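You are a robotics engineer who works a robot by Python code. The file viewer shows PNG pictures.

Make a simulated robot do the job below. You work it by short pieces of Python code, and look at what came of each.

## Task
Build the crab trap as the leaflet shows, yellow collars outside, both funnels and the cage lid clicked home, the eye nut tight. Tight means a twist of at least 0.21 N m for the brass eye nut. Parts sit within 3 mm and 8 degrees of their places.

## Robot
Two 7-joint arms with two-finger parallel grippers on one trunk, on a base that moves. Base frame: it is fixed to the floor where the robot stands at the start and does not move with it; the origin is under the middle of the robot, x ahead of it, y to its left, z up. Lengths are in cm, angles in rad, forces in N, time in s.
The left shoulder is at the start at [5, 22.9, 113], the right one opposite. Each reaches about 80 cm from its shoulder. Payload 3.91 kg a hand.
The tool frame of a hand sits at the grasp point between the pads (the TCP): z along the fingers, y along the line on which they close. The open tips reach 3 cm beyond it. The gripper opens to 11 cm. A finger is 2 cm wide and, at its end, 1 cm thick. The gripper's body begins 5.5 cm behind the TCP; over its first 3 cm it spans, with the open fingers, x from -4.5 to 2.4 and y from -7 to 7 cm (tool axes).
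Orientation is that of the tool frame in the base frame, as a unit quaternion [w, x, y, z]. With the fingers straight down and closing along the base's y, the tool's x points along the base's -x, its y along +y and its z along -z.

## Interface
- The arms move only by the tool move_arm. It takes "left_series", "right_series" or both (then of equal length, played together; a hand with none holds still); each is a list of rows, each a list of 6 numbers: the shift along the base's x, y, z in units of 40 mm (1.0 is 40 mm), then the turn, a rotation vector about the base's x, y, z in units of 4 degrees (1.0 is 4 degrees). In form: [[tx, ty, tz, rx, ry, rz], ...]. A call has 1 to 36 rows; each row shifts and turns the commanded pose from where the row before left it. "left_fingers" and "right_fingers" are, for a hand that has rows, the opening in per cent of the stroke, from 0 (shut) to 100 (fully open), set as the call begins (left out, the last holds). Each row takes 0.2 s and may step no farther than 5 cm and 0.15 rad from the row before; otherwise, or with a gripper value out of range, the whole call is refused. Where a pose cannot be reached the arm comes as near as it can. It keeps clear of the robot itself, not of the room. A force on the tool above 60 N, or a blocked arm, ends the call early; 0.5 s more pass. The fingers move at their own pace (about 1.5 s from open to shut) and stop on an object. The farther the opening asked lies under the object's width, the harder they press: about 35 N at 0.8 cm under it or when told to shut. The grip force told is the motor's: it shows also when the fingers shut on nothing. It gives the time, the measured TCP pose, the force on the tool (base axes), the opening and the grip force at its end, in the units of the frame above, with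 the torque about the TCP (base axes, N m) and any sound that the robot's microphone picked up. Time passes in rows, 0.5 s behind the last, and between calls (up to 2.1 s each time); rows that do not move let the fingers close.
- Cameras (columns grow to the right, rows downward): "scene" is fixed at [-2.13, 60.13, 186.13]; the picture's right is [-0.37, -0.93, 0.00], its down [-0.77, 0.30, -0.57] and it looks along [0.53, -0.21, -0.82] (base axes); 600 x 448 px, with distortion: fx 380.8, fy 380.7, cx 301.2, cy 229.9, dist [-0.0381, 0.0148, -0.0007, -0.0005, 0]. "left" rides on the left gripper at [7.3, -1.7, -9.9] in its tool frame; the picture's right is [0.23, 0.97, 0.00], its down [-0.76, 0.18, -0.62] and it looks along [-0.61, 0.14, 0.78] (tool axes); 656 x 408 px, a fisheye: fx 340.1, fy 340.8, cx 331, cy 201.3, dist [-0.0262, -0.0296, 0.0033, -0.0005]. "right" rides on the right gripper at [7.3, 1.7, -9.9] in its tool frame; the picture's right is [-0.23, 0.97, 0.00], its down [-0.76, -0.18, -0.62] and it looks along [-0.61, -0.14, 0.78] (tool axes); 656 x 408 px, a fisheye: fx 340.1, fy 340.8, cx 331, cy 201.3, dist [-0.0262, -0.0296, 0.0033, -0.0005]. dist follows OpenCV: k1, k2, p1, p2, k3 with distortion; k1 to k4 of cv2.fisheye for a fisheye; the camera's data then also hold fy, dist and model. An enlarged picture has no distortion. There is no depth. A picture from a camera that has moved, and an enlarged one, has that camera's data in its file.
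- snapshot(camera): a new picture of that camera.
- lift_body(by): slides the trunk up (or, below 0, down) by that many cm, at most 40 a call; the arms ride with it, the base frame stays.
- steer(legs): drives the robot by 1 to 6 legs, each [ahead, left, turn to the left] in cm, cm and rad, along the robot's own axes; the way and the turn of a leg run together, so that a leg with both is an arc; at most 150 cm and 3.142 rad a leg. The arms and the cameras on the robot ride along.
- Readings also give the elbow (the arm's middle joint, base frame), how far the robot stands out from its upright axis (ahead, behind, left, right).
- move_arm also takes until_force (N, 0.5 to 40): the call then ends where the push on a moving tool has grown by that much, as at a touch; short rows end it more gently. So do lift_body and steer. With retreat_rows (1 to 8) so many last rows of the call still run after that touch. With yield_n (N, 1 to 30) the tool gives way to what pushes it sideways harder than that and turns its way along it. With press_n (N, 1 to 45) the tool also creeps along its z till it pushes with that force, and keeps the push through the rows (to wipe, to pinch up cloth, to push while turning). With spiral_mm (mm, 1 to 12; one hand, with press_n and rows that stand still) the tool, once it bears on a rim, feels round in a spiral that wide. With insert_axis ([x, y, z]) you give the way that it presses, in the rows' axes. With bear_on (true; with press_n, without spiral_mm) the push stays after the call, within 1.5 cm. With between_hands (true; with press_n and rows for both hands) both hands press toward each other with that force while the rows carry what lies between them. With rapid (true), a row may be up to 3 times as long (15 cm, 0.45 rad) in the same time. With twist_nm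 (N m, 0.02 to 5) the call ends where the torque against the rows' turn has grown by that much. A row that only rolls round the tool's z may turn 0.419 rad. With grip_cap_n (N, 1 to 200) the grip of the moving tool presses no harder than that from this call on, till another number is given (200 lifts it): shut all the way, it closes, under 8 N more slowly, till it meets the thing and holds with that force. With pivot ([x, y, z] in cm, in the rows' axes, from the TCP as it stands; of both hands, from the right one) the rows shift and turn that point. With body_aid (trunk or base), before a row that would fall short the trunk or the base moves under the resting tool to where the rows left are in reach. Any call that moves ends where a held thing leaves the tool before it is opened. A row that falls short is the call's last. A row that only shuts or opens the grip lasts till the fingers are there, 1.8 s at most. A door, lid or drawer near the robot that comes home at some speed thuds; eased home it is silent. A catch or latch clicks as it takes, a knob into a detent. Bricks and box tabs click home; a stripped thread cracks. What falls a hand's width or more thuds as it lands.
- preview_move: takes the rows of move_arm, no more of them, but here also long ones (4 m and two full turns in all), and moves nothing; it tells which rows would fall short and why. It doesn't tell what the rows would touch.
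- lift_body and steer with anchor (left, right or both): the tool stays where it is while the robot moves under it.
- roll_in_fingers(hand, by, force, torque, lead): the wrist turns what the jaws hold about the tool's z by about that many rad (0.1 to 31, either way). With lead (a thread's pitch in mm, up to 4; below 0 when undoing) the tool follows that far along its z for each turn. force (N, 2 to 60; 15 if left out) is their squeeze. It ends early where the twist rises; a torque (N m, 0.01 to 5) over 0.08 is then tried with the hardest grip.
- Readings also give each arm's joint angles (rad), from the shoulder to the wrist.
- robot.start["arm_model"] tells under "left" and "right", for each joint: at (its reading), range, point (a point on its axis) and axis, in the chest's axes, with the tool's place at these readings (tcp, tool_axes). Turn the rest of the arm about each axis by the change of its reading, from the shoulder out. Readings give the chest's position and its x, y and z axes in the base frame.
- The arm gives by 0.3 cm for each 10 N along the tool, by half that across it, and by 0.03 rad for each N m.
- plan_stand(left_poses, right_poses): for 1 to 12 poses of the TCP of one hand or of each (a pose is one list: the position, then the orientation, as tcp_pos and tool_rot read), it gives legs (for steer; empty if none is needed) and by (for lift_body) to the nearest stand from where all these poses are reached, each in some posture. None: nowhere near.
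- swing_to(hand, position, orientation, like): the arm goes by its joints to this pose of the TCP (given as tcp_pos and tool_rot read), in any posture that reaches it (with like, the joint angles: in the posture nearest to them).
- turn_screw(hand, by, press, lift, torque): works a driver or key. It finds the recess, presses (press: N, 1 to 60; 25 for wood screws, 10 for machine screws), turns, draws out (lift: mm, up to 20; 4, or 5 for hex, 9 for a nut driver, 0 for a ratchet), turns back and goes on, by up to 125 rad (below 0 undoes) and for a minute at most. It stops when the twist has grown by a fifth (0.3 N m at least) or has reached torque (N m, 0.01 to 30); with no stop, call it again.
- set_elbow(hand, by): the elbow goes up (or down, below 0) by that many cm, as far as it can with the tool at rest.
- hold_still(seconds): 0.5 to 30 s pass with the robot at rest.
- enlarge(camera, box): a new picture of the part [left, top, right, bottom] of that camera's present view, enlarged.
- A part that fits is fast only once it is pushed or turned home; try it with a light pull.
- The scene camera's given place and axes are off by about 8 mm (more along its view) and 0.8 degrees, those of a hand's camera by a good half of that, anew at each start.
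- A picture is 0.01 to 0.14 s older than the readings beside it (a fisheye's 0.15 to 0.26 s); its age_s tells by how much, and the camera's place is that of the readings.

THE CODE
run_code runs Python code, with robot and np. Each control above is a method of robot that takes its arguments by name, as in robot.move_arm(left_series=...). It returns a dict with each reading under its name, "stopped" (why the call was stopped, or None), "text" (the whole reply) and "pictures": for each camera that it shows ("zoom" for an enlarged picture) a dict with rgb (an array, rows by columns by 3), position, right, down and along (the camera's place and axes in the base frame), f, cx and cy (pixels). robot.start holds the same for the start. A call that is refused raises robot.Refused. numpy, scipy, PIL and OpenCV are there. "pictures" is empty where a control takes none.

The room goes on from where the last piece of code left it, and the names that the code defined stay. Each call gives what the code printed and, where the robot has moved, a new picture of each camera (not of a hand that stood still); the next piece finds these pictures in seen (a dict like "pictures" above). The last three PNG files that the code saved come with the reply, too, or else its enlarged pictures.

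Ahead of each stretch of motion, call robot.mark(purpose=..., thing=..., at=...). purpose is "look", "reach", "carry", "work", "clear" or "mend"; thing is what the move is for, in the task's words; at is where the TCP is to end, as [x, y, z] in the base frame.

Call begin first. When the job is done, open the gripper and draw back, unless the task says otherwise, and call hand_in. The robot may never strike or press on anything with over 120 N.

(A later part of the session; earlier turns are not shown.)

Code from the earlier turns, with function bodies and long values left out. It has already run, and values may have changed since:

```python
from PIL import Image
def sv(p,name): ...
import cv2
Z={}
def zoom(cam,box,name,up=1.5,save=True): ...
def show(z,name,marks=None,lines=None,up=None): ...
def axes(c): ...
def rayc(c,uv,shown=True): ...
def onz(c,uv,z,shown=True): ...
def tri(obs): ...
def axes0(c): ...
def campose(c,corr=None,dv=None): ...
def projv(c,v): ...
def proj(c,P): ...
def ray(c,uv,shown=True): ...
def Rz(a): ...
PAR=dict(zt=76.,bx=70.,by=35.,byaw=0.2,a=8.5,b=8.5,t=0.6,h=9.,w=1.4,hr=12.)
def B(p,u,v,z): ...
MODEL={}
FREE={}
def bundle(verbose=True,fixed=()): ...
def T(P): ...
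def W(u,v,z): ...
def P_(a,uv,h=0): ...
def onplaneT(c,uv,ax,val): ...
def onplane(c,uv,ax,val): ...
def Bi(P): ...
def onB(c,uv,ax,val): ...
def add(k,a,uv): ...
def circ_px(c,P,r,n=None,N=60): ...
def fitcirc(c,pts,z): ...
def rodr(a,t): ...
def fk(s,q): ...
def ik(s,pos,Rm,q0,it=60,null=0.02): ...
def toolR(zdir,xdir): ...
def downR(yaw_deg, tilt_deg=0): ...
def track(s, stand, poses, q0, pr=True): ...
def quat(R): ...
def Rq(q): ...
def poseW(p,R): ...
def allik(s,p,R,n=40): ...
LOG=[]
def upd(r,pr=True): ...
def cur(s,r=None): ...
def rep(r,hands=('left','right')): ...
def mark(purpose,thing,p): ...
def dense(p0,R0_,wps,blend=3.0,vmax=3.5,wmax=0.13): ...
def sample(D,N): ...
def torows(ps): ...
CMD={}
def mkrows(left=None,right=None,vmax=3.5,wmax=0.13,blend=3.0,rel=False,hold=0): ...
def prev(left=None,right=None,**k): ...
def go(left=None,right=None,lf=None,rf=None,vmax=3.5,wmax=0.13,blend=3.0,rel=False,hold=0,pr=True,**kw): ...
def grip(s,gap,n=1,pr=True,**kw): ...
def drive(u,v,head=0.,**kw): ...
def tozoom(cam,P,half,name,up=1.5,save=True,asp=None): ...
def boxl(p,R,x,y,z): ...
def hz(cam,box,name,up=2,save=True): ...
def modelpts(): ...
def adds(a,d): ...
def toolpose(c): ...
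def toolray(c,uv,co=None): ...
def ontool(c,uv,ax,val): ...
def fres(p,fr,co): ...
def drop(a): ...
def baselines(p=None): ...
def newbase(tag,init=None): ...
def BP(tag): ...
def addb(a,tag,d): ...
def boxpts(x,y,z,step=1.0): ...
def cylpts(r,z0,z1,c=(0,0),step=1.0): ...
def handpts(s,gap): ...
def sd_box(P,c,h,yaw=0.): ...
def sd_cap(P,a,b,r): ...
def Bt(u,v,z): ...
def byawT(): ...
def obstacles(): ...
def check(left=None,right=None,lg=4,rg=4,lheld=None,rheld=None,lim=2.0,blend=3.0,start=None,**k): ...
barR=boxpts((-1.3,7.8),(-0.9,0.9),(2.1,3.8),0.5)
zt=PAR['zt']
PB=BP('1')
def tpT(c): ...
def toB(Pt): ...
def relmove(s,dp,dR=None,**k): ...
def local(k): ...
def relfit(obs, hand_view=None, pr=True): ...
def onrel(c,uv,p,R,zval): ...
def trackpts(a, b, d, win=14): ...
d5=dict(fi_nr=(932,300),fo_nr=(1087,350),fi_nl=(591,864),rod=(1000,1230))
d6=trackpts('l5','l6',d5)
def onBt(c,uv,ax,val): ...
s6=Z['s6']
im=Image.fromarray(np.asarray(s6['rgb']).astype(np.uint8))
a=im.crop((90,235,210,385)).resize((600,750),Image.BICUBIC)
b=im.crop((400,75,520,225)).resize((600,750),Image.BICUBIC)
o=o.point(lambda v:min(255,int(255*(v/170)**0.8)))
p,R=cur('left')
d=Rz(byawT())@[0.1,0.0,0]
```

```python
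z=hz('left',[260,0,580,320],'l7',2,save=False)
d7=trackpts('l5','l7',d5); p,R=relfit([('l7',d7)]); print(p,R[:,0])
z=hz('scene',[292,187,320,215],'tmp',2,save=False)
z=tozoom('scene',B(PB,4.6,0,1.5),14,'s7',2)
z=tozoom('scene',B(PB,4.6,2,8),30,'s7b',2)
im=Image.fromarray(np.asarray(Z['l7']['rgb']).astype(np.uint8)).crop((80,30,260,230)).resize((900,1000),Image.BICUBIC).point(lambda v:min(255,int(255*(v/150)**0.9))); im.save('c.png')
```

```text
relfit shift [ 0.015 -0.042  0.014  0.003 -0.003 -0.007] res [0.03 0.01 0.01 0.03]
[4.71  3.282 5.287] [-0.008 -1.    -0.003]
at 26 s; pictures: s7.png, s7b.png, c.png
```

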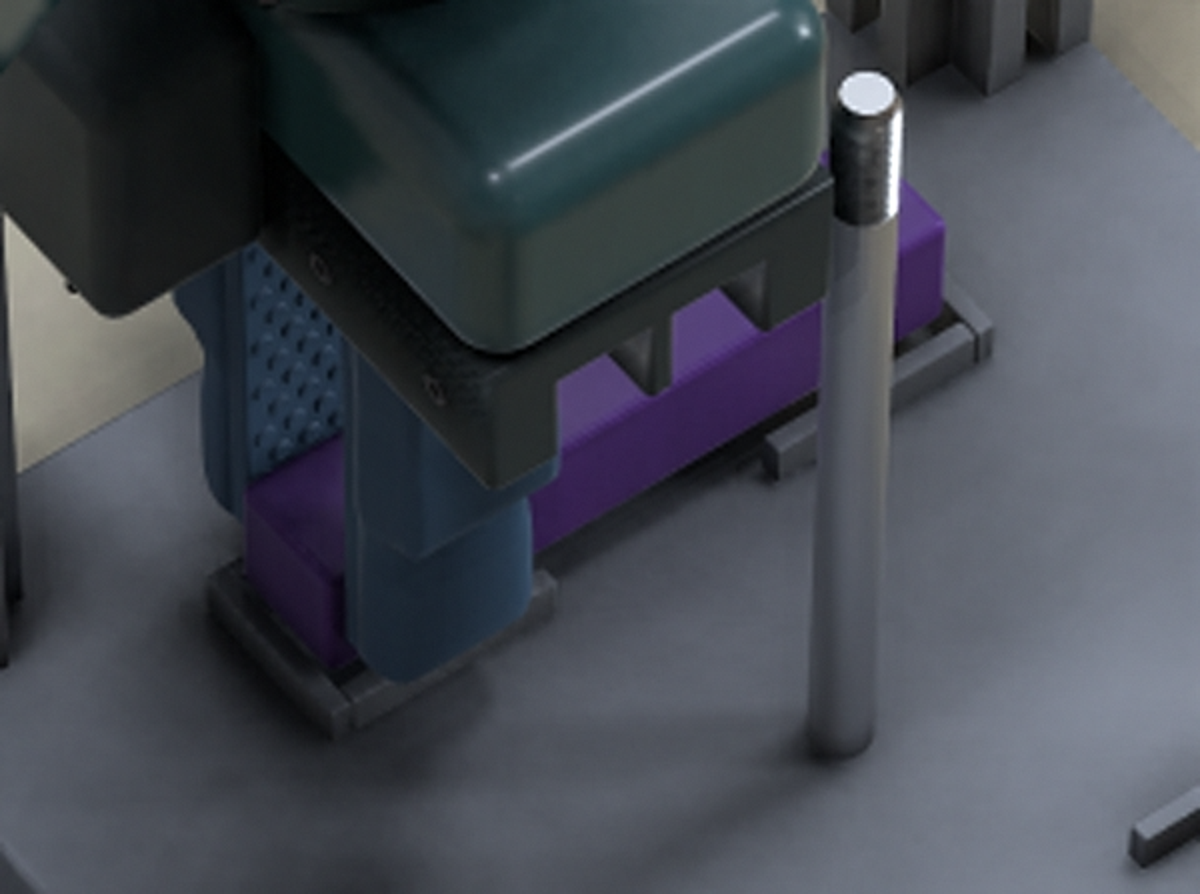

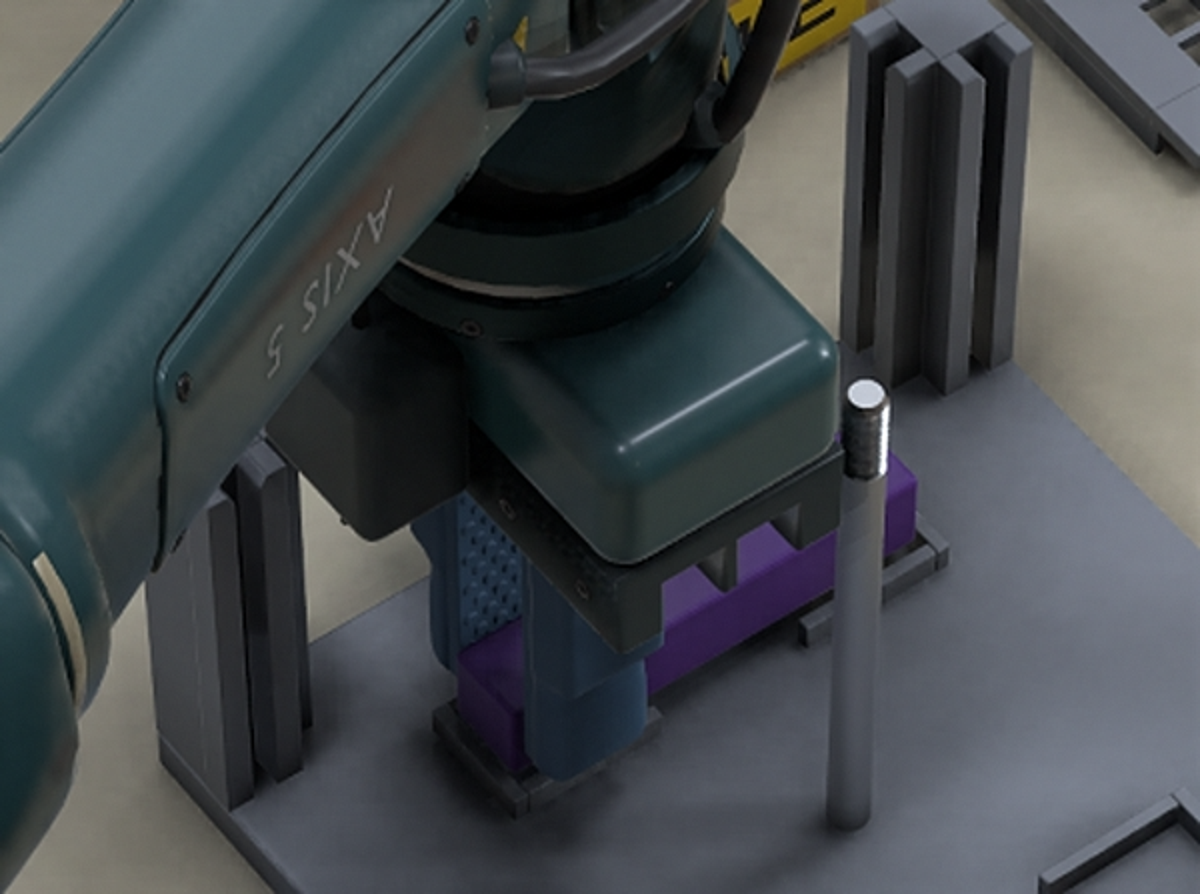

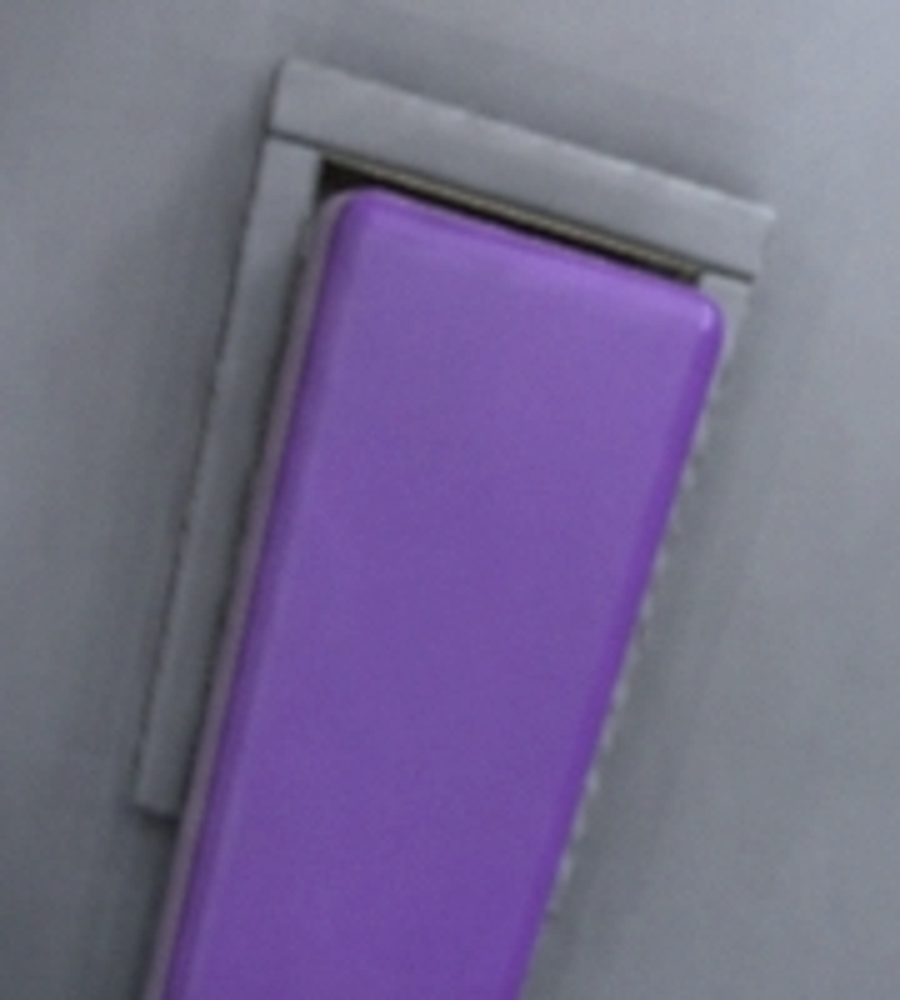

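```python
s=Z['s7b']
print('body corner',onBt(s,(622,652),1,3.28+2.4),'far',onBt(s,(838,526),1,3.28-2.4))
print('bump',onBt(s,(372,541),1,3.28+4.5),onBt(s,(466,492),1,3.28+2.4),onBt(s,(345,521),1,3.28+4.5),onBt(s,(300,470),1,3.28+4.5))
print('tip',onBt(s,(560,779),1,3.28+1))
print('post lips',onBt(s,(268,478),2,9.41),onBt(s,(222,505),2,9.41))
s=Z['s7']
for h in (1.39,1.55): print('bar bottom',h,[onBt(s,uv,2,h) for uv in [(337,671),(942,309),(246,579)]])
Z['c7']={**Z['l7'],'up':10,'cx':Z['l7']['cx']-80,'cy':Z['l7']['cy']-30}; c7=Z['c7']
print('fence',[onrel(c7,uv,p,R,1.39) for uv in [(283,52),(777,208),(323,152),(268,135),(700,276),(755,283),(135,802)]])
print('bar',[onrel(c7,uv,p,R,3.2) for uv in [(345,182),(728,296),(165,990),(522,990)]],[onrel(c7,uv,p,R,1.6) for uv in [(318,215),(147,990)]])
```

```text
body corner [-0.984  5.68  10.932] far [-0.539  0.88  10.197]
bump [ 3.056  7.78  11.308] [ 3.346  5.68  10.748] [ 3.831  7.78  11.052] [ 5.11   7.78  11.111]
tip [2.685 4.28  2.403]
post lips [6.448 7.561 9.41 ] [6.429 8.513 9.41 ]
bar bottom 1.39 [array([3.857, 4.341, 1.39 ]), array([ 3.921, -4.58 ,  1.39 ]), array([5.565, 4.405, 1.39 ])]
bar bottom 1.55 [array([3.759, 4.41 , 1.55 ]), array([ 3.824, -4.498,  1.55 ]), array([5.465, 4.474, 1.55 ])]
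fence [array([ 6.522, -4.908,  1.39 ]), array([ 5.31 , -4.896,  1.39 ]), array([ 6.391, -4.755,  1.39 ]), array([ 6.525, -4.756,  1.39 ]), array([ 5.456, -4.735,  1.39 ]), array([ 5.323, -4.752,  1.39 ]), array([ 6.581, -3.425,  1.39 ])]
bar [array([ 6.311, -4.651,  3.2  ]), array([ 5.483, -4.651,  3.2  ]), array([ 6.398, -3.199,  3.2  ]), array([ 5.606, -3.379,  3.2  ])] [array([ 6.374, -4.635,  1.6  ]), array([ 6.469, -3.059,  1.6  ])]
at 26 s; pictures: none, as the robot has not moved
```

```python
c7['up']=5
print('fence',[onrel(c7,uv,p,R,1.39) for uv in [(283,52),(777,208),(323,152),(268,135),(700,276),(755,283),(135,802)]])
print('bar',[onrel(c7,uv,p,R,3.2) for uv in [(345,182),(728,296),(165,990),(522,990)]],[onrel(c7,uv,p,R,1.6) for uv in [(318,215),(147,990)]])
for r in LOG[-4:]: print(r['clock'],T(r['left_tcp_pos']),T(r['left_ft_force']),T(r['left_moment']))
```

```text
fence [array([ 5.848, -4.965,  1.39 ]), array([ 3.35 , -4.942,  1.39 ]), array([ 5.567, -4.655,  1.39 ]), array([ 5.842, -4.658,  1.39 ]), array([ 3.621, -4.611,  1.39 ]), array([ 3.345, -4.646,  1.39 ]), array([ 5.854, -1.719,  1.39 ])]
bar [array([ 5.53 , -4.526,  3.2  ]), array([ 3.803, -4.523,  3.2  ]), array([ 5.564, -1.23 ,  3.2  ]), array([ 3.783, -1.636,  3.2  ])] [array([ 5.538, -4.418,  1.6  ]), array([ 5.585, -0.825,  1.6  ])]
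20.9 [82.705  6.919 84.38 ] [ 0.247 -0.509 -2.7  ] [ 0.041 -0.004  0.01 ]
22.9 [82.785  6.786 82.23 ] [-0.287 -0.218 -2.3  ] [ 0.085 -0.029 -0.01 ]
24.2 [82.765  6.973 82.27 ] [-0.32  -0.313 -2.   ] [ 0.079 -0.017 -0.02 ]
25.7 [82.926  6.949 82.18 ] [-0.28   0.414 -1.7  ] [ 0.07   0.018 -0.02 ]
at 26 s; pictures: none, as the robot has not moved
```

```python
p,R=cur('left'); CMD['left']=(p,R); d=Rz(byawT())@[-0.08,0.0,0]
r=go(left=[(p+d+[0,0,0.0],R,0),(p+d+[0,0,-0.95],R)],vmax=0.17,rel=True,until_force=5)
```

```text
t 27.9 stopped: stopped in row 8 (left hand): the force on the tool changed by as much as was asked; the commanded pose now lies on the row's line, as far along as the tool got chest [ 37.59   -4.842 113.24 ]
 left: p[82.77  7.09 81.53] x[-0.042 -0.999  0.003] z[-0.001 -0.003 -1.   ] F[ 0.1 -0.6 -1.9] M[0.06 0.01 0.04] gap 1.74 grip 35.2 q[ 1.31  0.56 -1.63  1.68 -1.81  1.4  -0.47] el[ 69.  33. 106.]
 | left joints allow a turn about the tool's z of: [2.443, -3.84] / stopped in row 8 (left hand): the force on the tool changed by as much as was asked; the commanded pose now lies on the row's line, as far along as the tool got
at 28 s; pictures: scene, left
```

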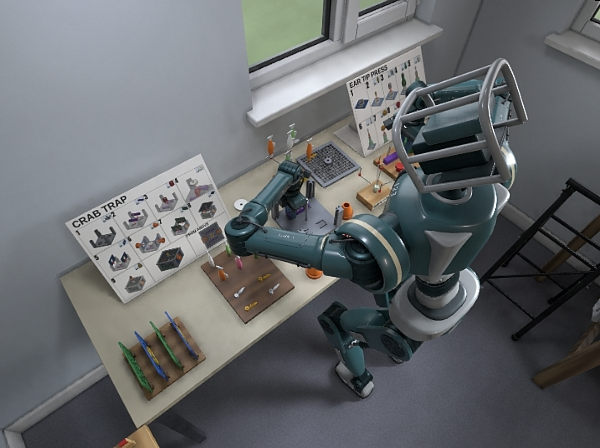

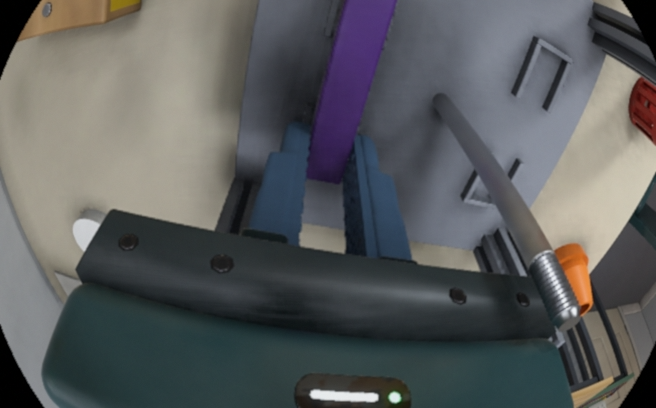

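```python
print('rig centre pin top',onplaneT(Z['s_right'],(211,517),1,-23.3),onplaneT(Z['s_right'],(211,517),0,70.9))
mark('clear','purple bar',(82.8,7,92))
r=grip('left',3.2)
pL,RL=cur('left'); by=np.degrees(byawT())
cap=T(FREE['cap']); GC=np.array([cap[0],cap[1],zt+3.3])
Lw=[(pL+[0,0.1,9.5],RL,3),((86,10.5,93),RL,3),(GC+[-1.5,0,11],downR(-90),4),(GC+[0,0,4.5],downR(-90))]
HR=Bt(-4.6,-3.36,0.8+3.76+2.2)
Rw=[((70,-12,101),downR(by+90),6),(HR+[0,0,11],downR(by+90),4),(HR,downR(by+90))]
check(Lw,Rw,4,1.8,None,barR); prev(Lw,Rw,vmax=2.5)
```

```text
rig centre pin top [ 71.037 -23.3    94.423] [ 70.9   -23.09   94.661]
t 28.4 stopped: None chest [ 37.58   -4.838 113.25 ]
 left: p[82.79  7.07 81.53] x[-0.042 -0.999  0.003] z[-0.001 -0.003 -1.   ] F[0.4 0.1 0.3] M[0.01 0.03 0.  ] gap 3.27 grip 0.0 q[ 1.31  0.56 -1.63  1.68 -1.81  1.4  -0.47] el[ 69.  33. 106.]
 | left joints allow a turn about the tool's z of: [2.443, -3.84]
left close: [('postfl', 0.7, 'body', [83, 7, 82]), ('rod', 0.7, 'body', [83, 7, 82]), ('leafC', 1.5, 'wrist', [98, 18, 85])]
right close: [('postnr', 1.8, 'finger', [73, 1, 86]), ('rod', 0.6, 'body', [73, 1, 84])]
rows 19 preview: every row is in reach
at 28 s; pictures: scene, left
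```

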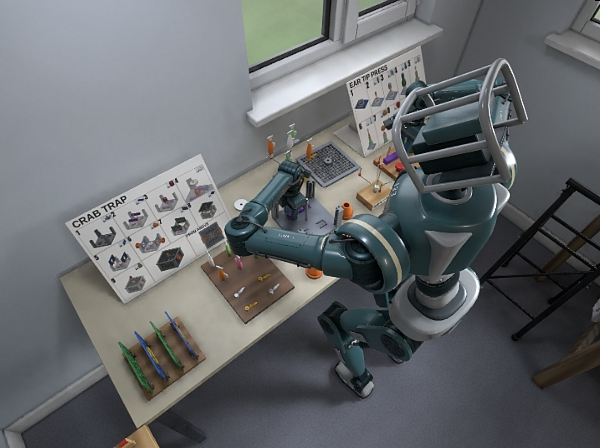

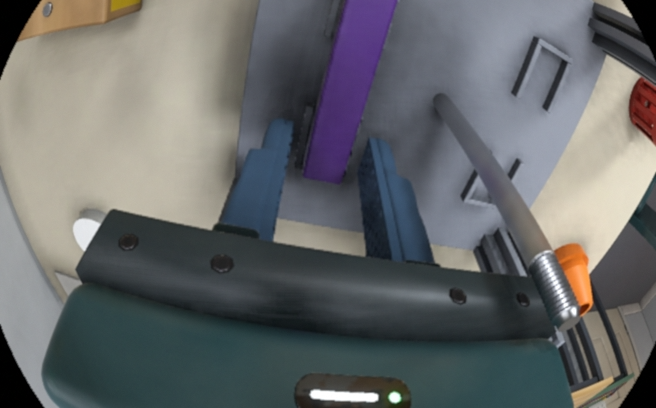

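```python
check(Lw,None,7,1.8)
mark('carry','purple bar',Bt(-4.6,-3.36,4.56))
r=go(Lw,Rw,lf=7,vmax=2.2)
z=hz('right',[96,0,396,260],'r8',2,save=False); show(z,'r8',marks=[f(PAR) for k,f in MODEL.items() if k.endswith('@1')])
z=hz('left',[240,0,420,180],'l8',1.5)
```

```text
left close: [('postfl', 0.7, 'body', [83, 7, 82]), ('rod', 0.7, 'body', [83, 7, 82]), ('leafC', 1.5, 'wrist', [98, 18, 85])]
t 33.0 stopped: None chest [ 37.574  -4.889 112.99 ]
 left: p[98.28 17.22 84.77] x[-0.004 -1.    -0.009] z[-0.001  0.009 -1.   ] F[ 0.2 -0.5  0.5] M[ 0.03 -0.02  0.03] gap 7.05 grip 0.1 q[ 1.39  0.43 -1.53  0.91 -1.68  1.44 -1.09] el[ 71.  29. 108.]
 right: p[73.36  0.66 83.71] x[ 0.042  0.999 -0.003] z[-0.001 -0.003 -1.   ] F[ 0.5 -0.3 -2.6] M[-0.08 -0.04 -0.01] gap 1.73 grip 35.1 q[ 1.4   0.1  -1.73  1.7  -1.76  1.42  0.1 ] el[ 73. -29. 107.]
 | left joints allow a turn about the tool's z of: [1.92, -4.014] / right joints allow a turn about the tool's z of: [2.967, -2.967]
at 33 s; pictures: scene, right, left, r8.png, l8.png
```

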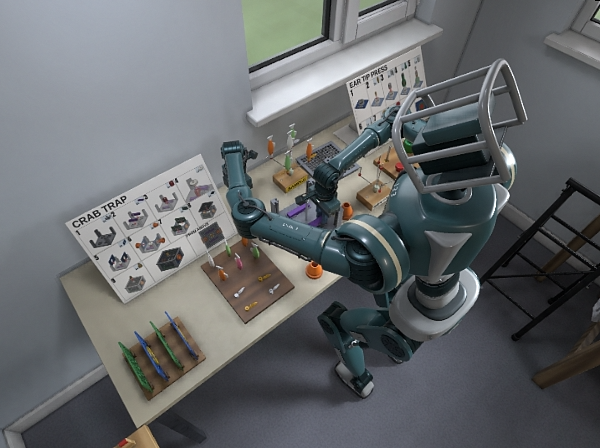

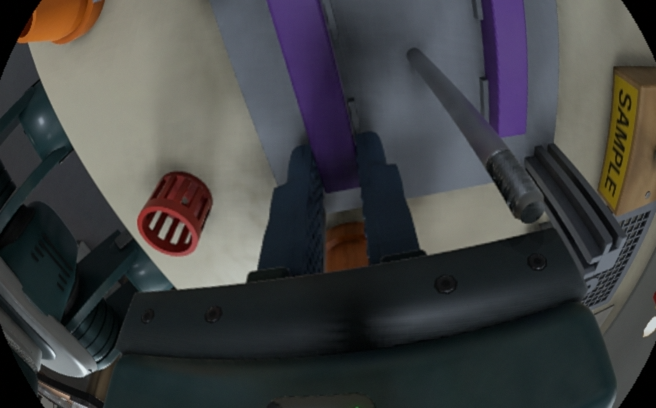

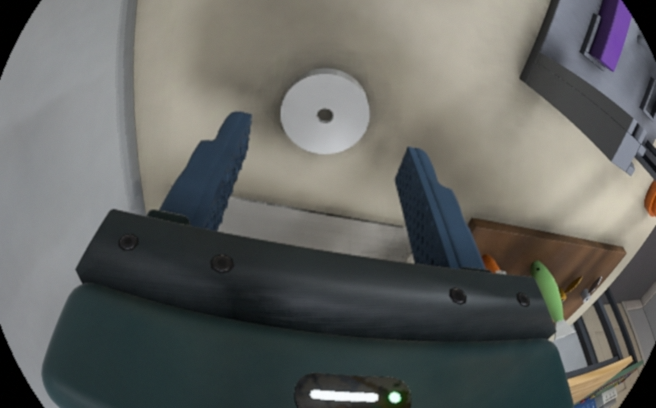

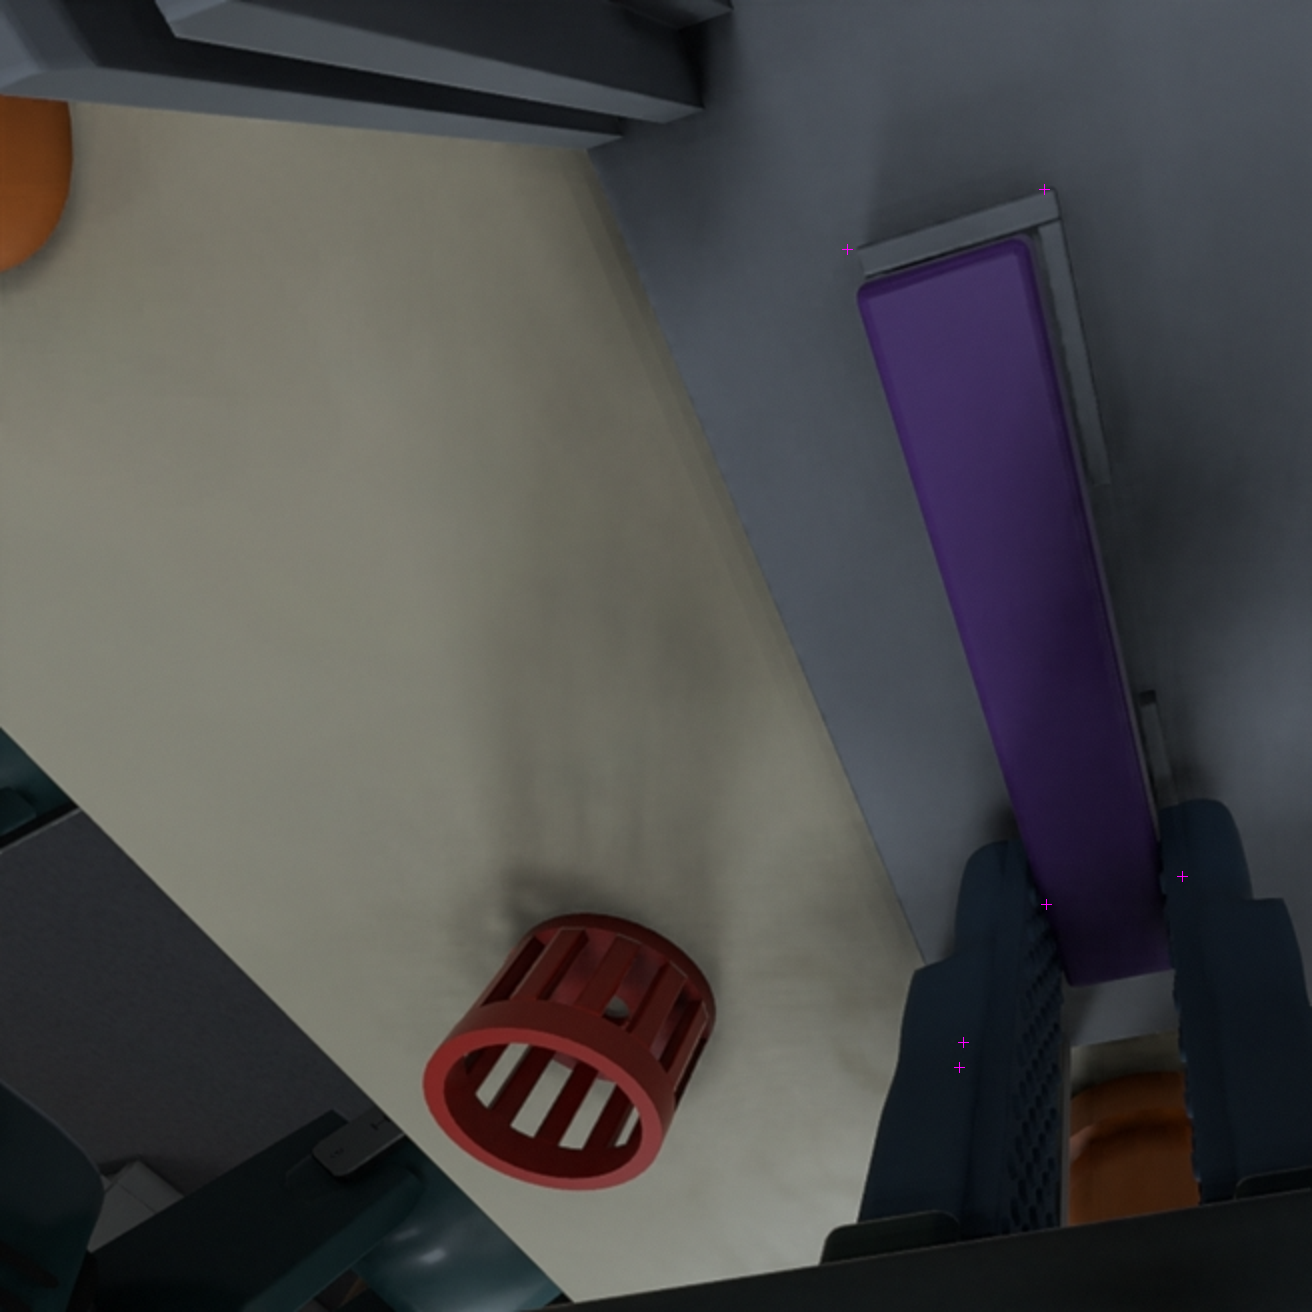

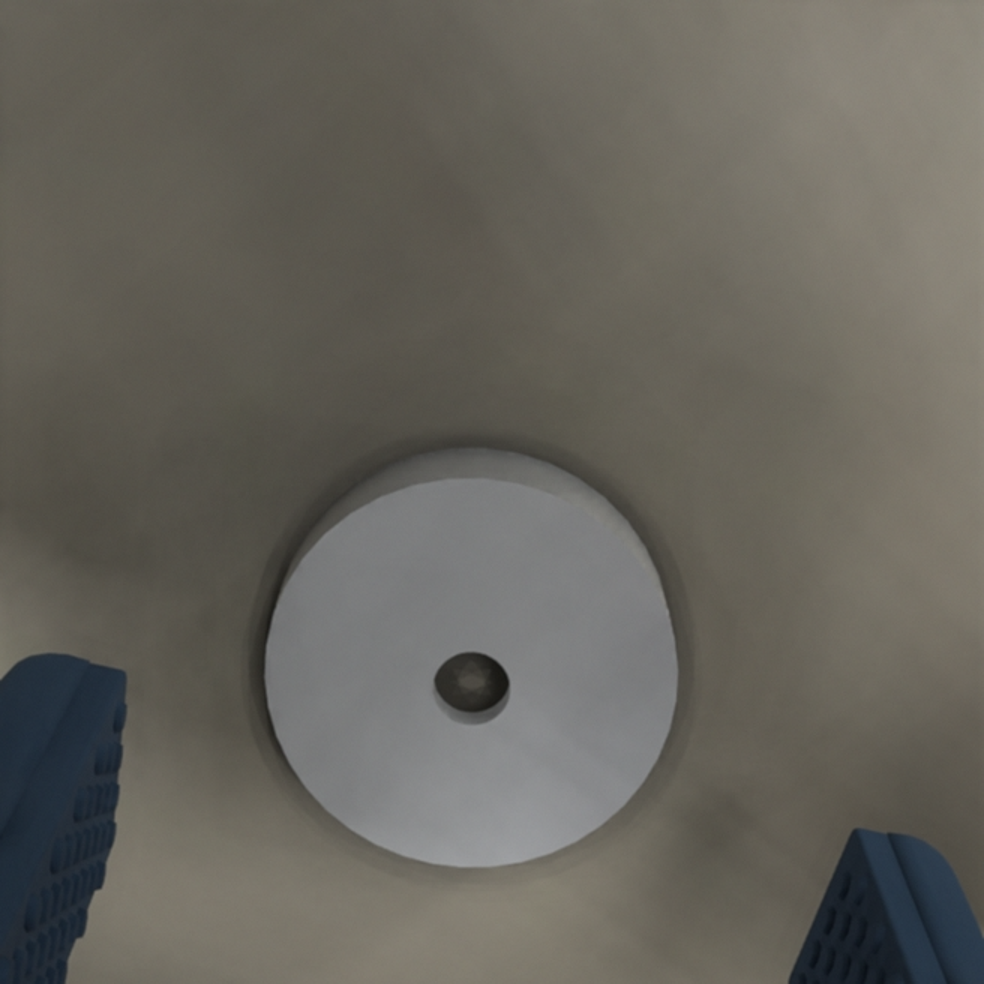

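```python
z=hz('right',[270,0,570,240],'r8b',2,save=False); show(z,'r8b',marks=[f(PAR) for k,f in MODEL.items() if k.endswith('@1')])
```

```text
at 33 s; pictures: r8b.png
```

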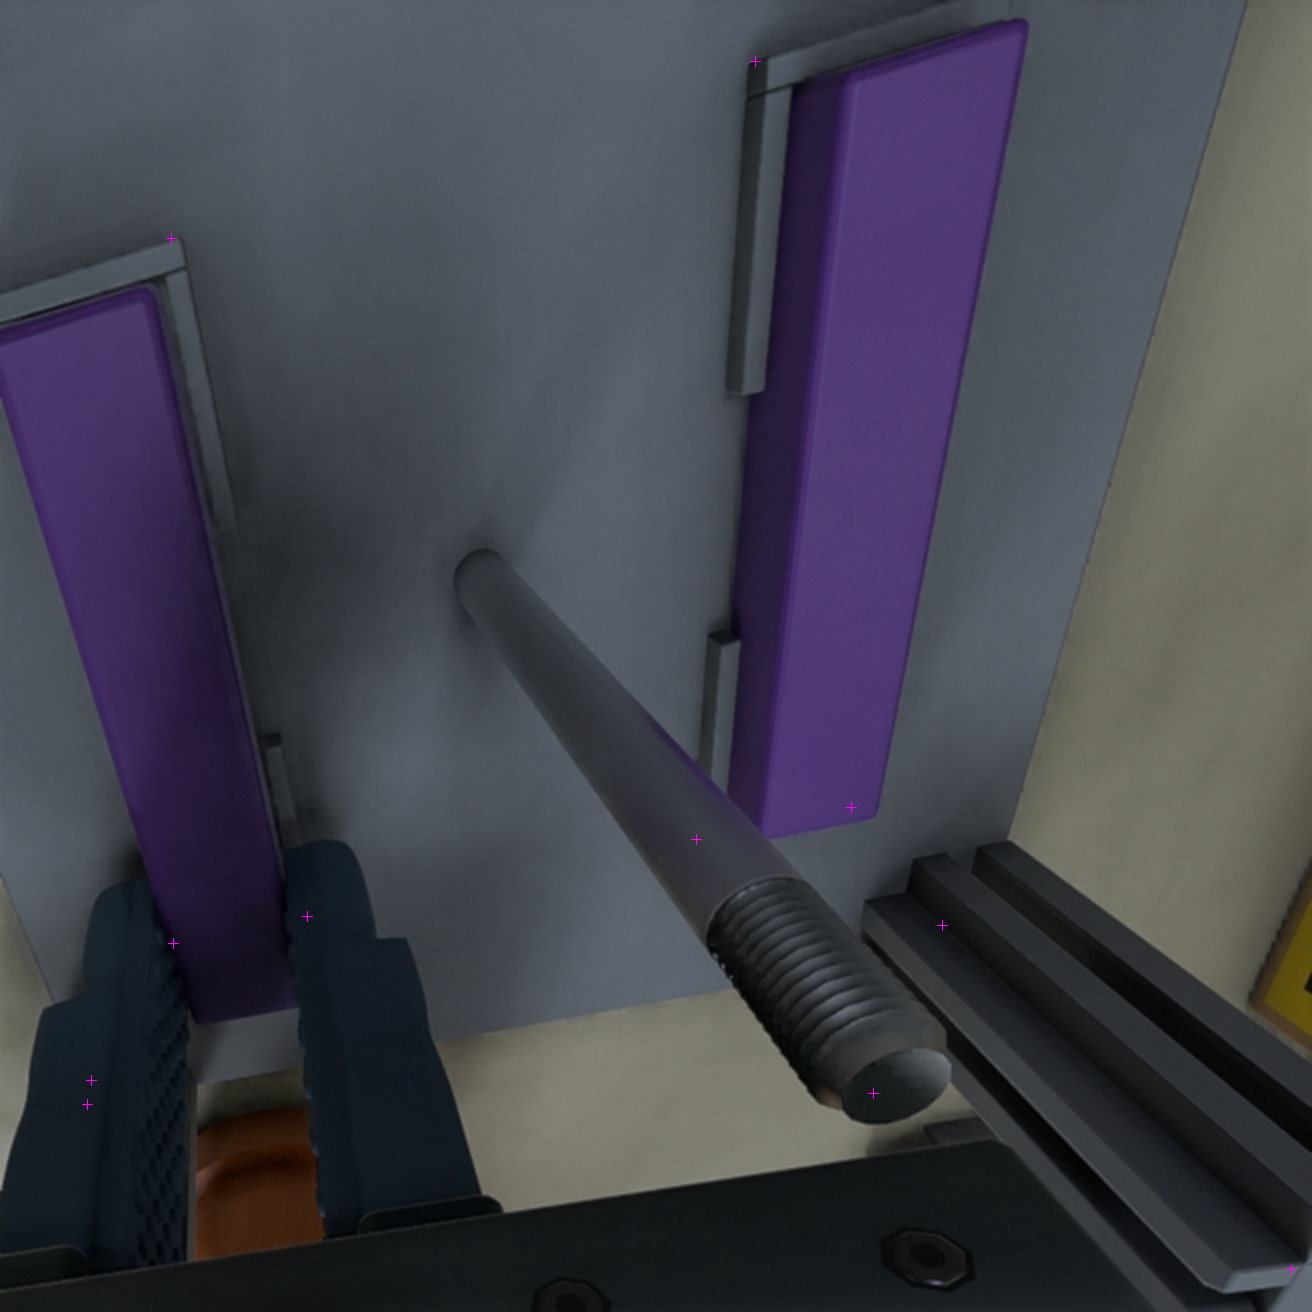

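```python
obs=[('r8',{'fo_nl':(855,246),'fi_nl':(1054,187),(-3.34,1.62,1.39):(1110,482),(-3.34,-1.62,1.39):(1157,700),(-8.76,6.57,0.8):(588,149),(-7.2,6.57,0.8):(704,108)}),
     ('r8b',{'fi_nl':(181,236),'fi_fl':(768,57),'rod':(897,1085),(3.34,1.62,1.39):(745,395),(3.34,-1.62,1.39):(721,645),(6.57,-7.2,0.8):(863,901),(7.2,-6.57,0.8):(914,859),(8.76,-6.57,0.8):(1007,840)})]
p,R=relfit(obs); print(p,R[:,0],R[:,2])
zb=3.76-1.62
c=[ontool(Z['r8'],uv,2,zb) for uv in [(855,287),(1031,234),(1070,985),(1172,968)]]; print(c); print([p+R@x for x in c])
print('bar side bottom',[onrel(Z['r8'],uv,p,R,p[2]-3.76) for uv in [(1036,246),(1158,810)]],'top left edge',[onrel(Z['r8'],uv,p,R,p[2]-zb-0.05) for uv in [(858,300),(1015,838)]])
print('fence',[onrel(Z['r8'],uv,p,R,1.39) for uv in [(1037,228),(1060,221),(1093,487),(1141,704),(863,277)]])
print('cap',T(onz(Z['l8'],(472,688),zt+1.0)),fitcirc(Z['l8'],[(470,478),(470,867),(265,675),(678,675)],zt+1.0)[1],T(fitcirc(Z['l8'],[(470,447),(380,470),(560,470),(310,535),(635,535)],zt)[0]))
```

```text
relfit shift [-0.152  0.017  0.017  0.001  0.001 -0.005] res [0.04 0.01 0.04 0.04 0.05 0.03 0.02 0.02 0.01 0.06 0.01 0.1  0.04 0.03]
[-4.559 -3.247  6.668] [ 0.004  1.    -0.001] [-0.    -0.001 -1.   ]
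[array([ 7.779, -0.865,  2.14 ]), array([7.784, 0.946, 2.14 ]), array([-1.157, -0.849,  2.14 ]), array([-1.196,  0.725,  2.14 ])]
[array([-5.393,  4.533,  4.518]), array([-3.582,  4.53 ,  4.517]), array([-5.414, -4.403,  4.53 ]), array([-3.84 , -4.449,  4.529])]
bar side bottom [array([-3.63 ,  4.398,  2.908]), array([-3.618, -2.659,  2.908])] top left edge [array([-5.41 ,  4.426,  4.478]), array([-5.547, -1.797,  4.478])]
fence [array([-3.639,  4.534,  1.39 ]), array([-3.352,  4.534,  1.39 ]), array([-3.627,  1.613,  1.39 ]), array([-3.596, -1.579,  1.39 ]), array([-5.861,  4.572,  1.39 ])]
cap [98.246 17.528 77.924] 2.446044044430752 [98.267 17.418 76.924]
at 33 s; pictures: none, as the robot has not moved
```

```python
p,R=CMD['right']; d=Rz(byawT())@[-0.09,-0.07,0]
r=go(right=[(p+d+[0,0,-0.9],R,0),(p+d+[0,0,-2.35],R)],vmax=0.35,rel=True,until_force=5)
```

```text
t 34.9 stopped: stopped in row 7 (right hand): the force on the tool changed by as much as was asked; the commanded pose now lies on the row's line, as far along as the tool got chest [ 37.551  -4.892 112.97 ]
 right: p[73.3   0.69 82.34] x[ 0.042  0.999 -0.003] z[-0.001 -0.003 -1.   ] F[ 0.3  0.1 -2.3] M[-0.02  0.02  0.02] gap 1.73 grip 34.5 q[ 1.38  0.11 -1.75  1.69 -1.79  1.4   0.1 ] el[ 73. -29. 107.]
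 | right joints allow a turn about the tool's z of: [3.142, -3.142] / stopped in row 7 (right hand): the force on the tool changed by as much as was asked; the commanded pose now lies on the row's line, as far along as the tool got
at 35 s; pictures: scene, right
```

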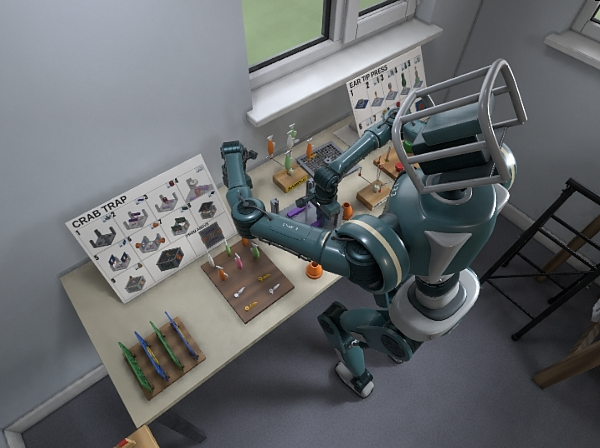

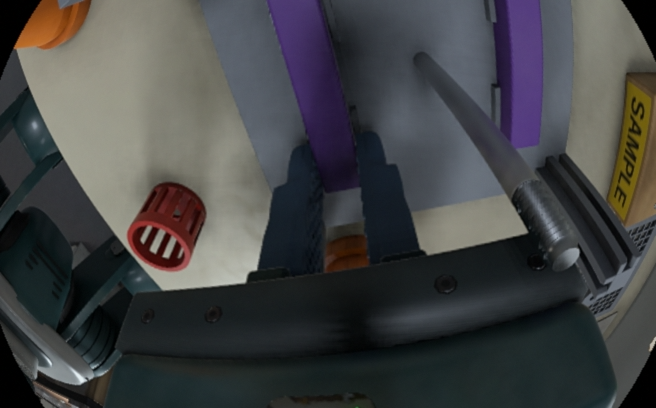

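```python
def crop(a,name,box,scale=5,gain=150):
    # box in shown pixels of picture a
    z=Z[a]; up=z['up']; b=[int(round(v/up)) for v in box]
    c={**z,'up':scale,'cx':z['cx']-b[0],'cy':z['cy']-b[1],'rgb':np.clip(255*(np.asarray(z['rgb'])[b[1]:b[3],b[0]:b[2]]/gain)**0.9,0,255)}
    Z[name]=c; show(c,name); return c
z=hz('right',[96,0,396,260],'r9',2,save=False)
crop('r9','r9c',(820,160,1260,1020),2.8)
z=tozoom('scene',B(PB,-4.6,0,1.5),14,'s9',2)
```

```text
at 35 s; pictures: r9c.png, s9.png
```

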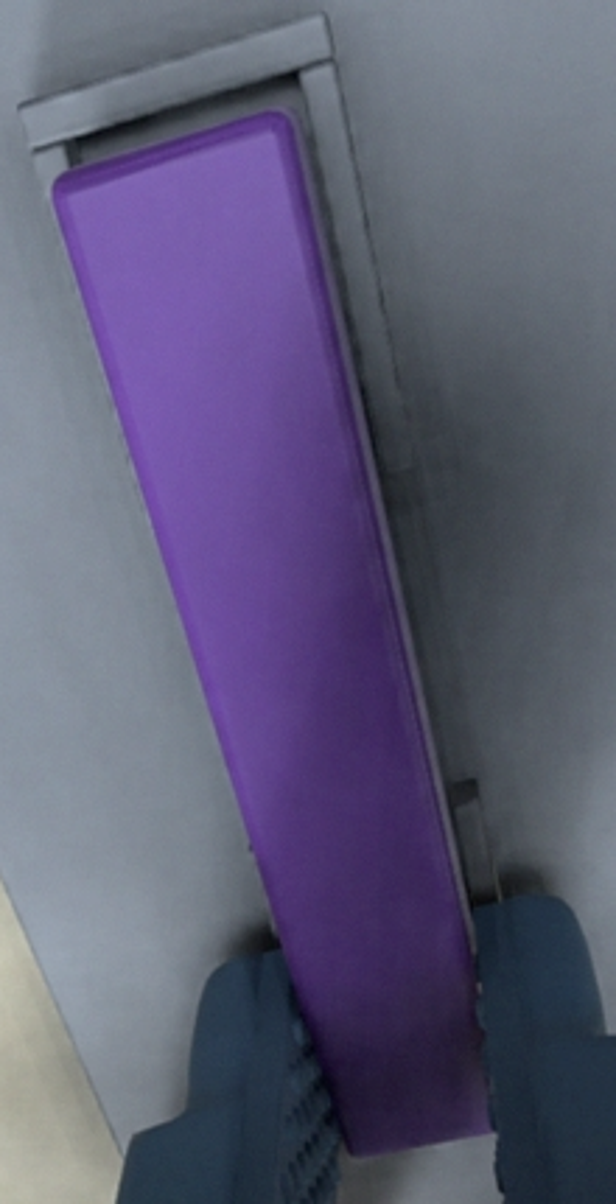

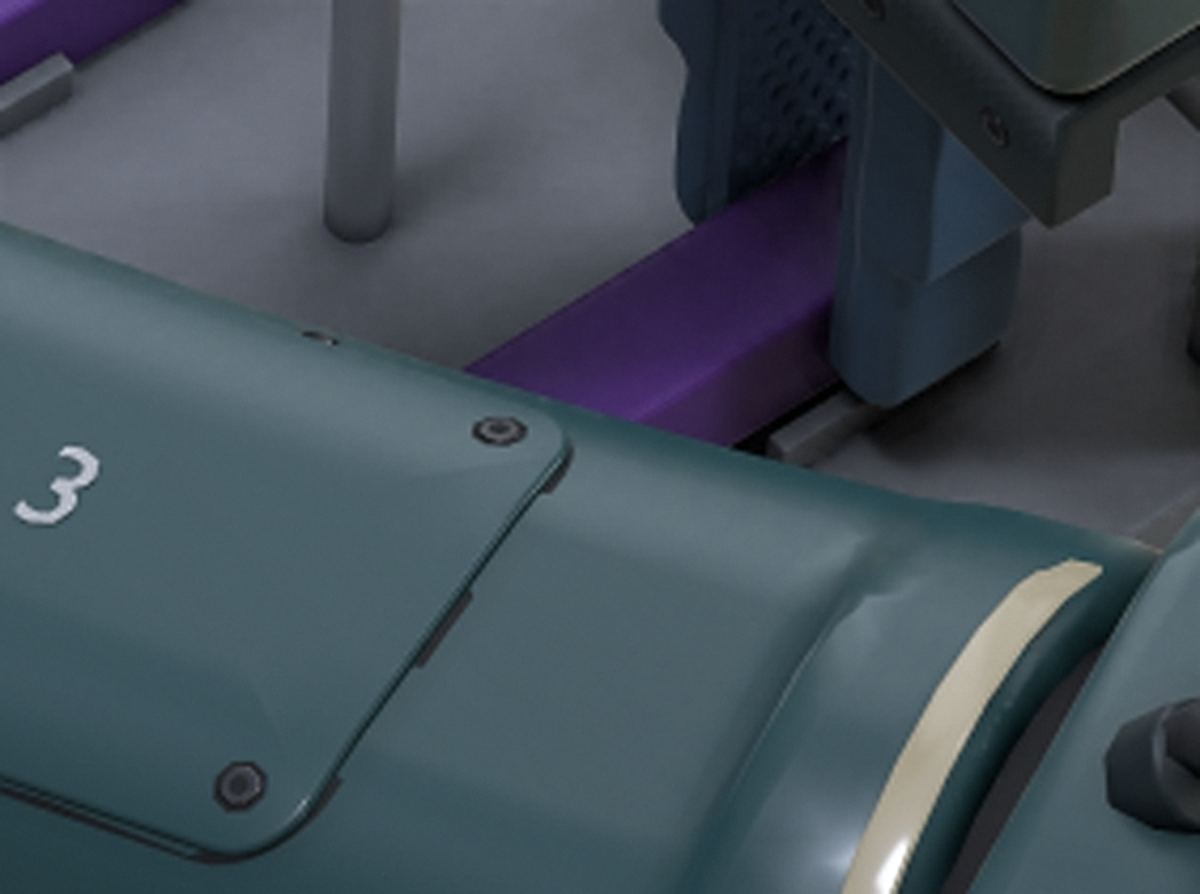

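```python
c=Z['r9c']
p,R=relfit([('r9c',{'fo_nl':(17,107),'fi_nl':(326,12),(-3.34,1.62,1.39):(413,467),(-3.34,-1.62,1.39):(479,795)})]); print(p,R[:,0])
print('fence',[onrel(c,uv,p,R,1.39) for uv in [(299,71),(333,61),(65,143),(32,152),(385,474),(457,800)]])
print('bar top',[onrel(c,uv,p,R,p[2]-2.14) for uv in [(50,178),(290,106),(346,1158),(490,1135)]])
print('bar side',[onrel(c,uv,p,R,p[2]-3.72) for uv in [(302,128),(385,500),(452,820),(476,940)]])
print('bar left',[onrel(c,uv,p,R,p[2]-2.18) for uv in [(53,200),(160,560),(278,945)]])
```

```text
relfit shift [ 0.032  0.121  0.007 -0.    -0.    -0.002] res [0.02 0.02 0.02 0.02]
[-4.577 -3.39   5.311] [ 0.002  1.    -0.003]
fence [array([-3.615,  4.552,  1.39 ]), array([-3.341,  4.55 ,  1.39 ]), array([-5.555,  4.547,  1.39 ]), array([-5.834,  4.553,  1.39 ]), array([-3.605,  1.601,  1.39 ]), array([-3.57, -1.6 ,  1.39])]
bar top [array([-5.415,  4.383,  3.171]), array([-3.655,  4.382,  3.171]), array([-5.481, -4.582,  3.171]), array([-3.893, -4.638,  3.171])]
bar side [array([-3.675,  4.208,  1.591]), array([-3.645,  1.434,  1.591]), array([-3.655, -1.715,  1.591]), array([-3.672, -3.15 ,  1.591])]
bar left [array([-5.449,  4.257,  3.131]), array([-5.486,  1.761,  3.131]), array([-5.504, -1.903,  3.131])]
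at 35 s; pictures: none, as the robot has not moved
```

```python
p,R=cur('right'); CMD['right']=(p,R); d=Rz(byawT())@[-0.01,0.11,0]
r=go(right=[(p+d+[0,0,0.0],R,0),(p+d+[0,0,-1.0],R)],vmax=0.17,rel=True,until_force=5)
```

```text
t 37.0 stopped: stopped in row 8 (right hand): the force on the tool changed by as much as was asked; the commanded pose now lies on the row's line, as far along as the tool got chest [ 37.564  -4.886 112.98 ]
 right: p[73.21  0.64 81.65] x[ 0.042  0.999 -0.003] z[-0.001 -0.003 -1.   ] F[ 0.3  0.3 -1.8] M[-0.1   0.   -0.01] gap 1.73 grip 34.7 q[ 1.37  0.1  -1.76  1.68 -1.8   1.4   0.1 ] el[ 73. -29. 106.]
 | right joints allow a turn about the tool's z of: [3.316, -3.142] / stopped in row 8 (right hand): the force on the tool changed by as much as was asked; the commanded pose now lies on the row's line, as far along as the tool got
at 37 s; pictures: scene, right
```

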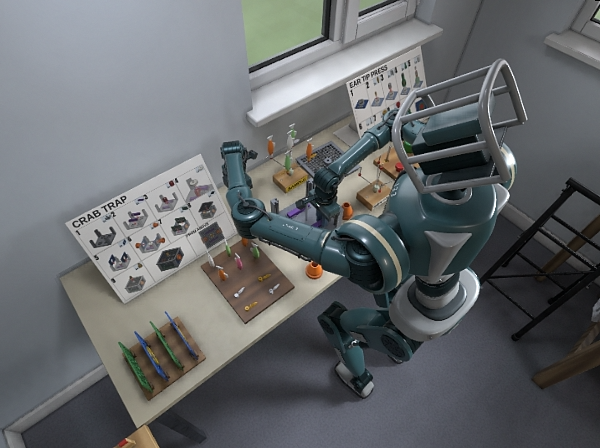

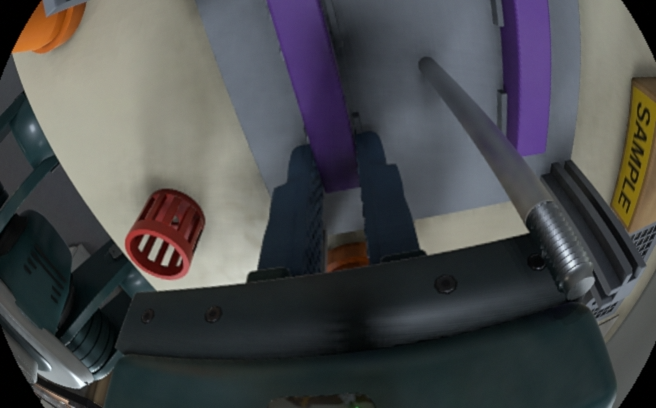

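```python
mark('clear','purple bar',(73.3,0.7,92))
r=grip('right',3.2)
for hh in (3.5,3.6,3.7):
    a=fitcirc(Z['r8'],[(423,1082),(520,1027),(663,1140),(580,1190),(470,1152),(610,1058)],zt+hh); b=fitcirc(Z['s_cup'],[(605,216),(630,534),(426,365),(809,385),(480,255),(750,490),(480,480),(750,268)],zt+hh)
    print(hh,T(a[0]),a[1],T(b[0]),b[1])
a=fitcirc(Z['r8'],[(545,921),(590,913),(660,935),(705,980),(716,1015)],zt); print(T(a[0]),a[1])
```

```text
t 37.6 stopped: None chest [ 37.564  -4.886 112.99 ]
 right: p[73.22  0.65 81.66] x[ 0.042  0.999 -0.003] z[-0.001 -0.003 -1.   ] F[ 0.1  0.6 -0.5] M[ 0.01 -0.01  0.01] gap 3.25 grip 0.0 q[ 1.37  0.1  -1.76  1.68 -1.8   1.4   0.1 ] el[ 73. -29. 107.]
 | right joints allow a turn about the tool's z of: [3.316, -3.142]
3.5 [62.324 -1.426 80.424] 2.0795723808397626 [62.024 -1.459 80.424] 2.0977929096583403
3.6 [62.421 -1.351 80.524] 2.063988749830212 [61.982 -1.404 80.524] 2.0958006504909057
3.7 [62.519 -1.276 80.624] 2.048405118820713 [61.941 -1.348 80.624] 2.0938083913234675
[62.302 -1.419 76.924] 2.081015346840946
at 38 s; pictures: scene, right
```

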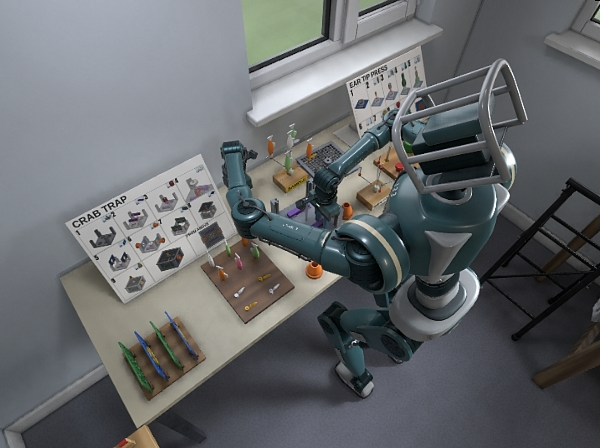

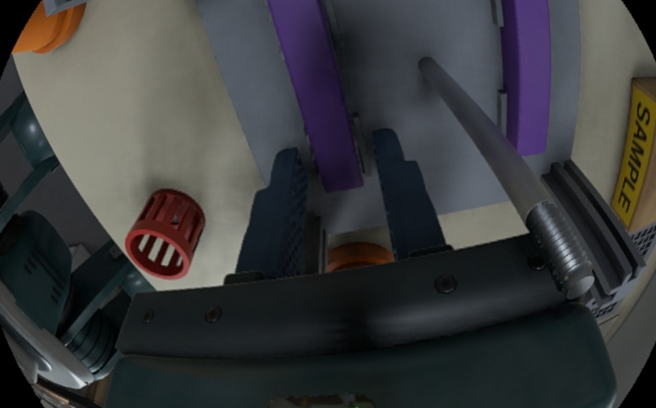

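```python
pR,RR=cur('right')
GU=np.array([62.1,-1.45,zt+5.75]); GC=np.array([98.25,17.5,zt+3.4])
Rw=[(pR+[0,-0.1,10],RR,3),(GU+[0,0,8.5],downR(90),4),(GU,downR(90))]
Lw=[(GC,downR(-90))]
check(Lw,Rw,7,6.5); rows,PS=mkrows(Lw,Rw,vmax=1.8); pv=robot.preview_move(**rows); print(pv['text'])
if 'every row' in pv['text']:
    mark('reach','red bait cup',GU)
    r=go(Lw,Rw,rf=6.5,vmax=1.8)
```

```text
left close: [('leafC', 1.1, 'wrist', [98, 18, 80])]
right close: [('postnr', 0.8, 'body', [73, 1, 82]), ('rod', 0.5, 'body', [73, 1, 82]), ('chest', 1.0, 'wrist', [62, -1, 87])]
every row is in reach
t 41.7 stopped: None chest [ 37.564  -4.886 112.98 ]
 left: p[98.06 17.57 80.22] x[ 0.001 -1.     0.002] z[ 0.001 -0.002 -1.   ] F[-0.  -0.4 -0.3] M[ 0.02  0.02 -0.02] gap 7.05 grip 0.0 q[ 1.32  0.4  -1.54  0.84 -1.7   1.36 -1.13] el[ 71.  28. 106.]
 right: p[62.13 -1.4  82.72] x[0.004 1.    0.005] z[ 0.004  0.005 -1.   ] F[-0.2  0.5  0.4] M[ 0.02 -0.02 -0.01] gap 6.56 grip 0.0 q[ 1.37  0.11 -1.82  2.07 -1.88  1.44  0.44] el[ 73. -29. 106.]
 | left joints allow a turn about the tool's z of: [1.745, -4.189] / right joints allow a turn about the tool's z of: [2.793, -3.491]
at 42 s; pictures: scene, right, left
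```

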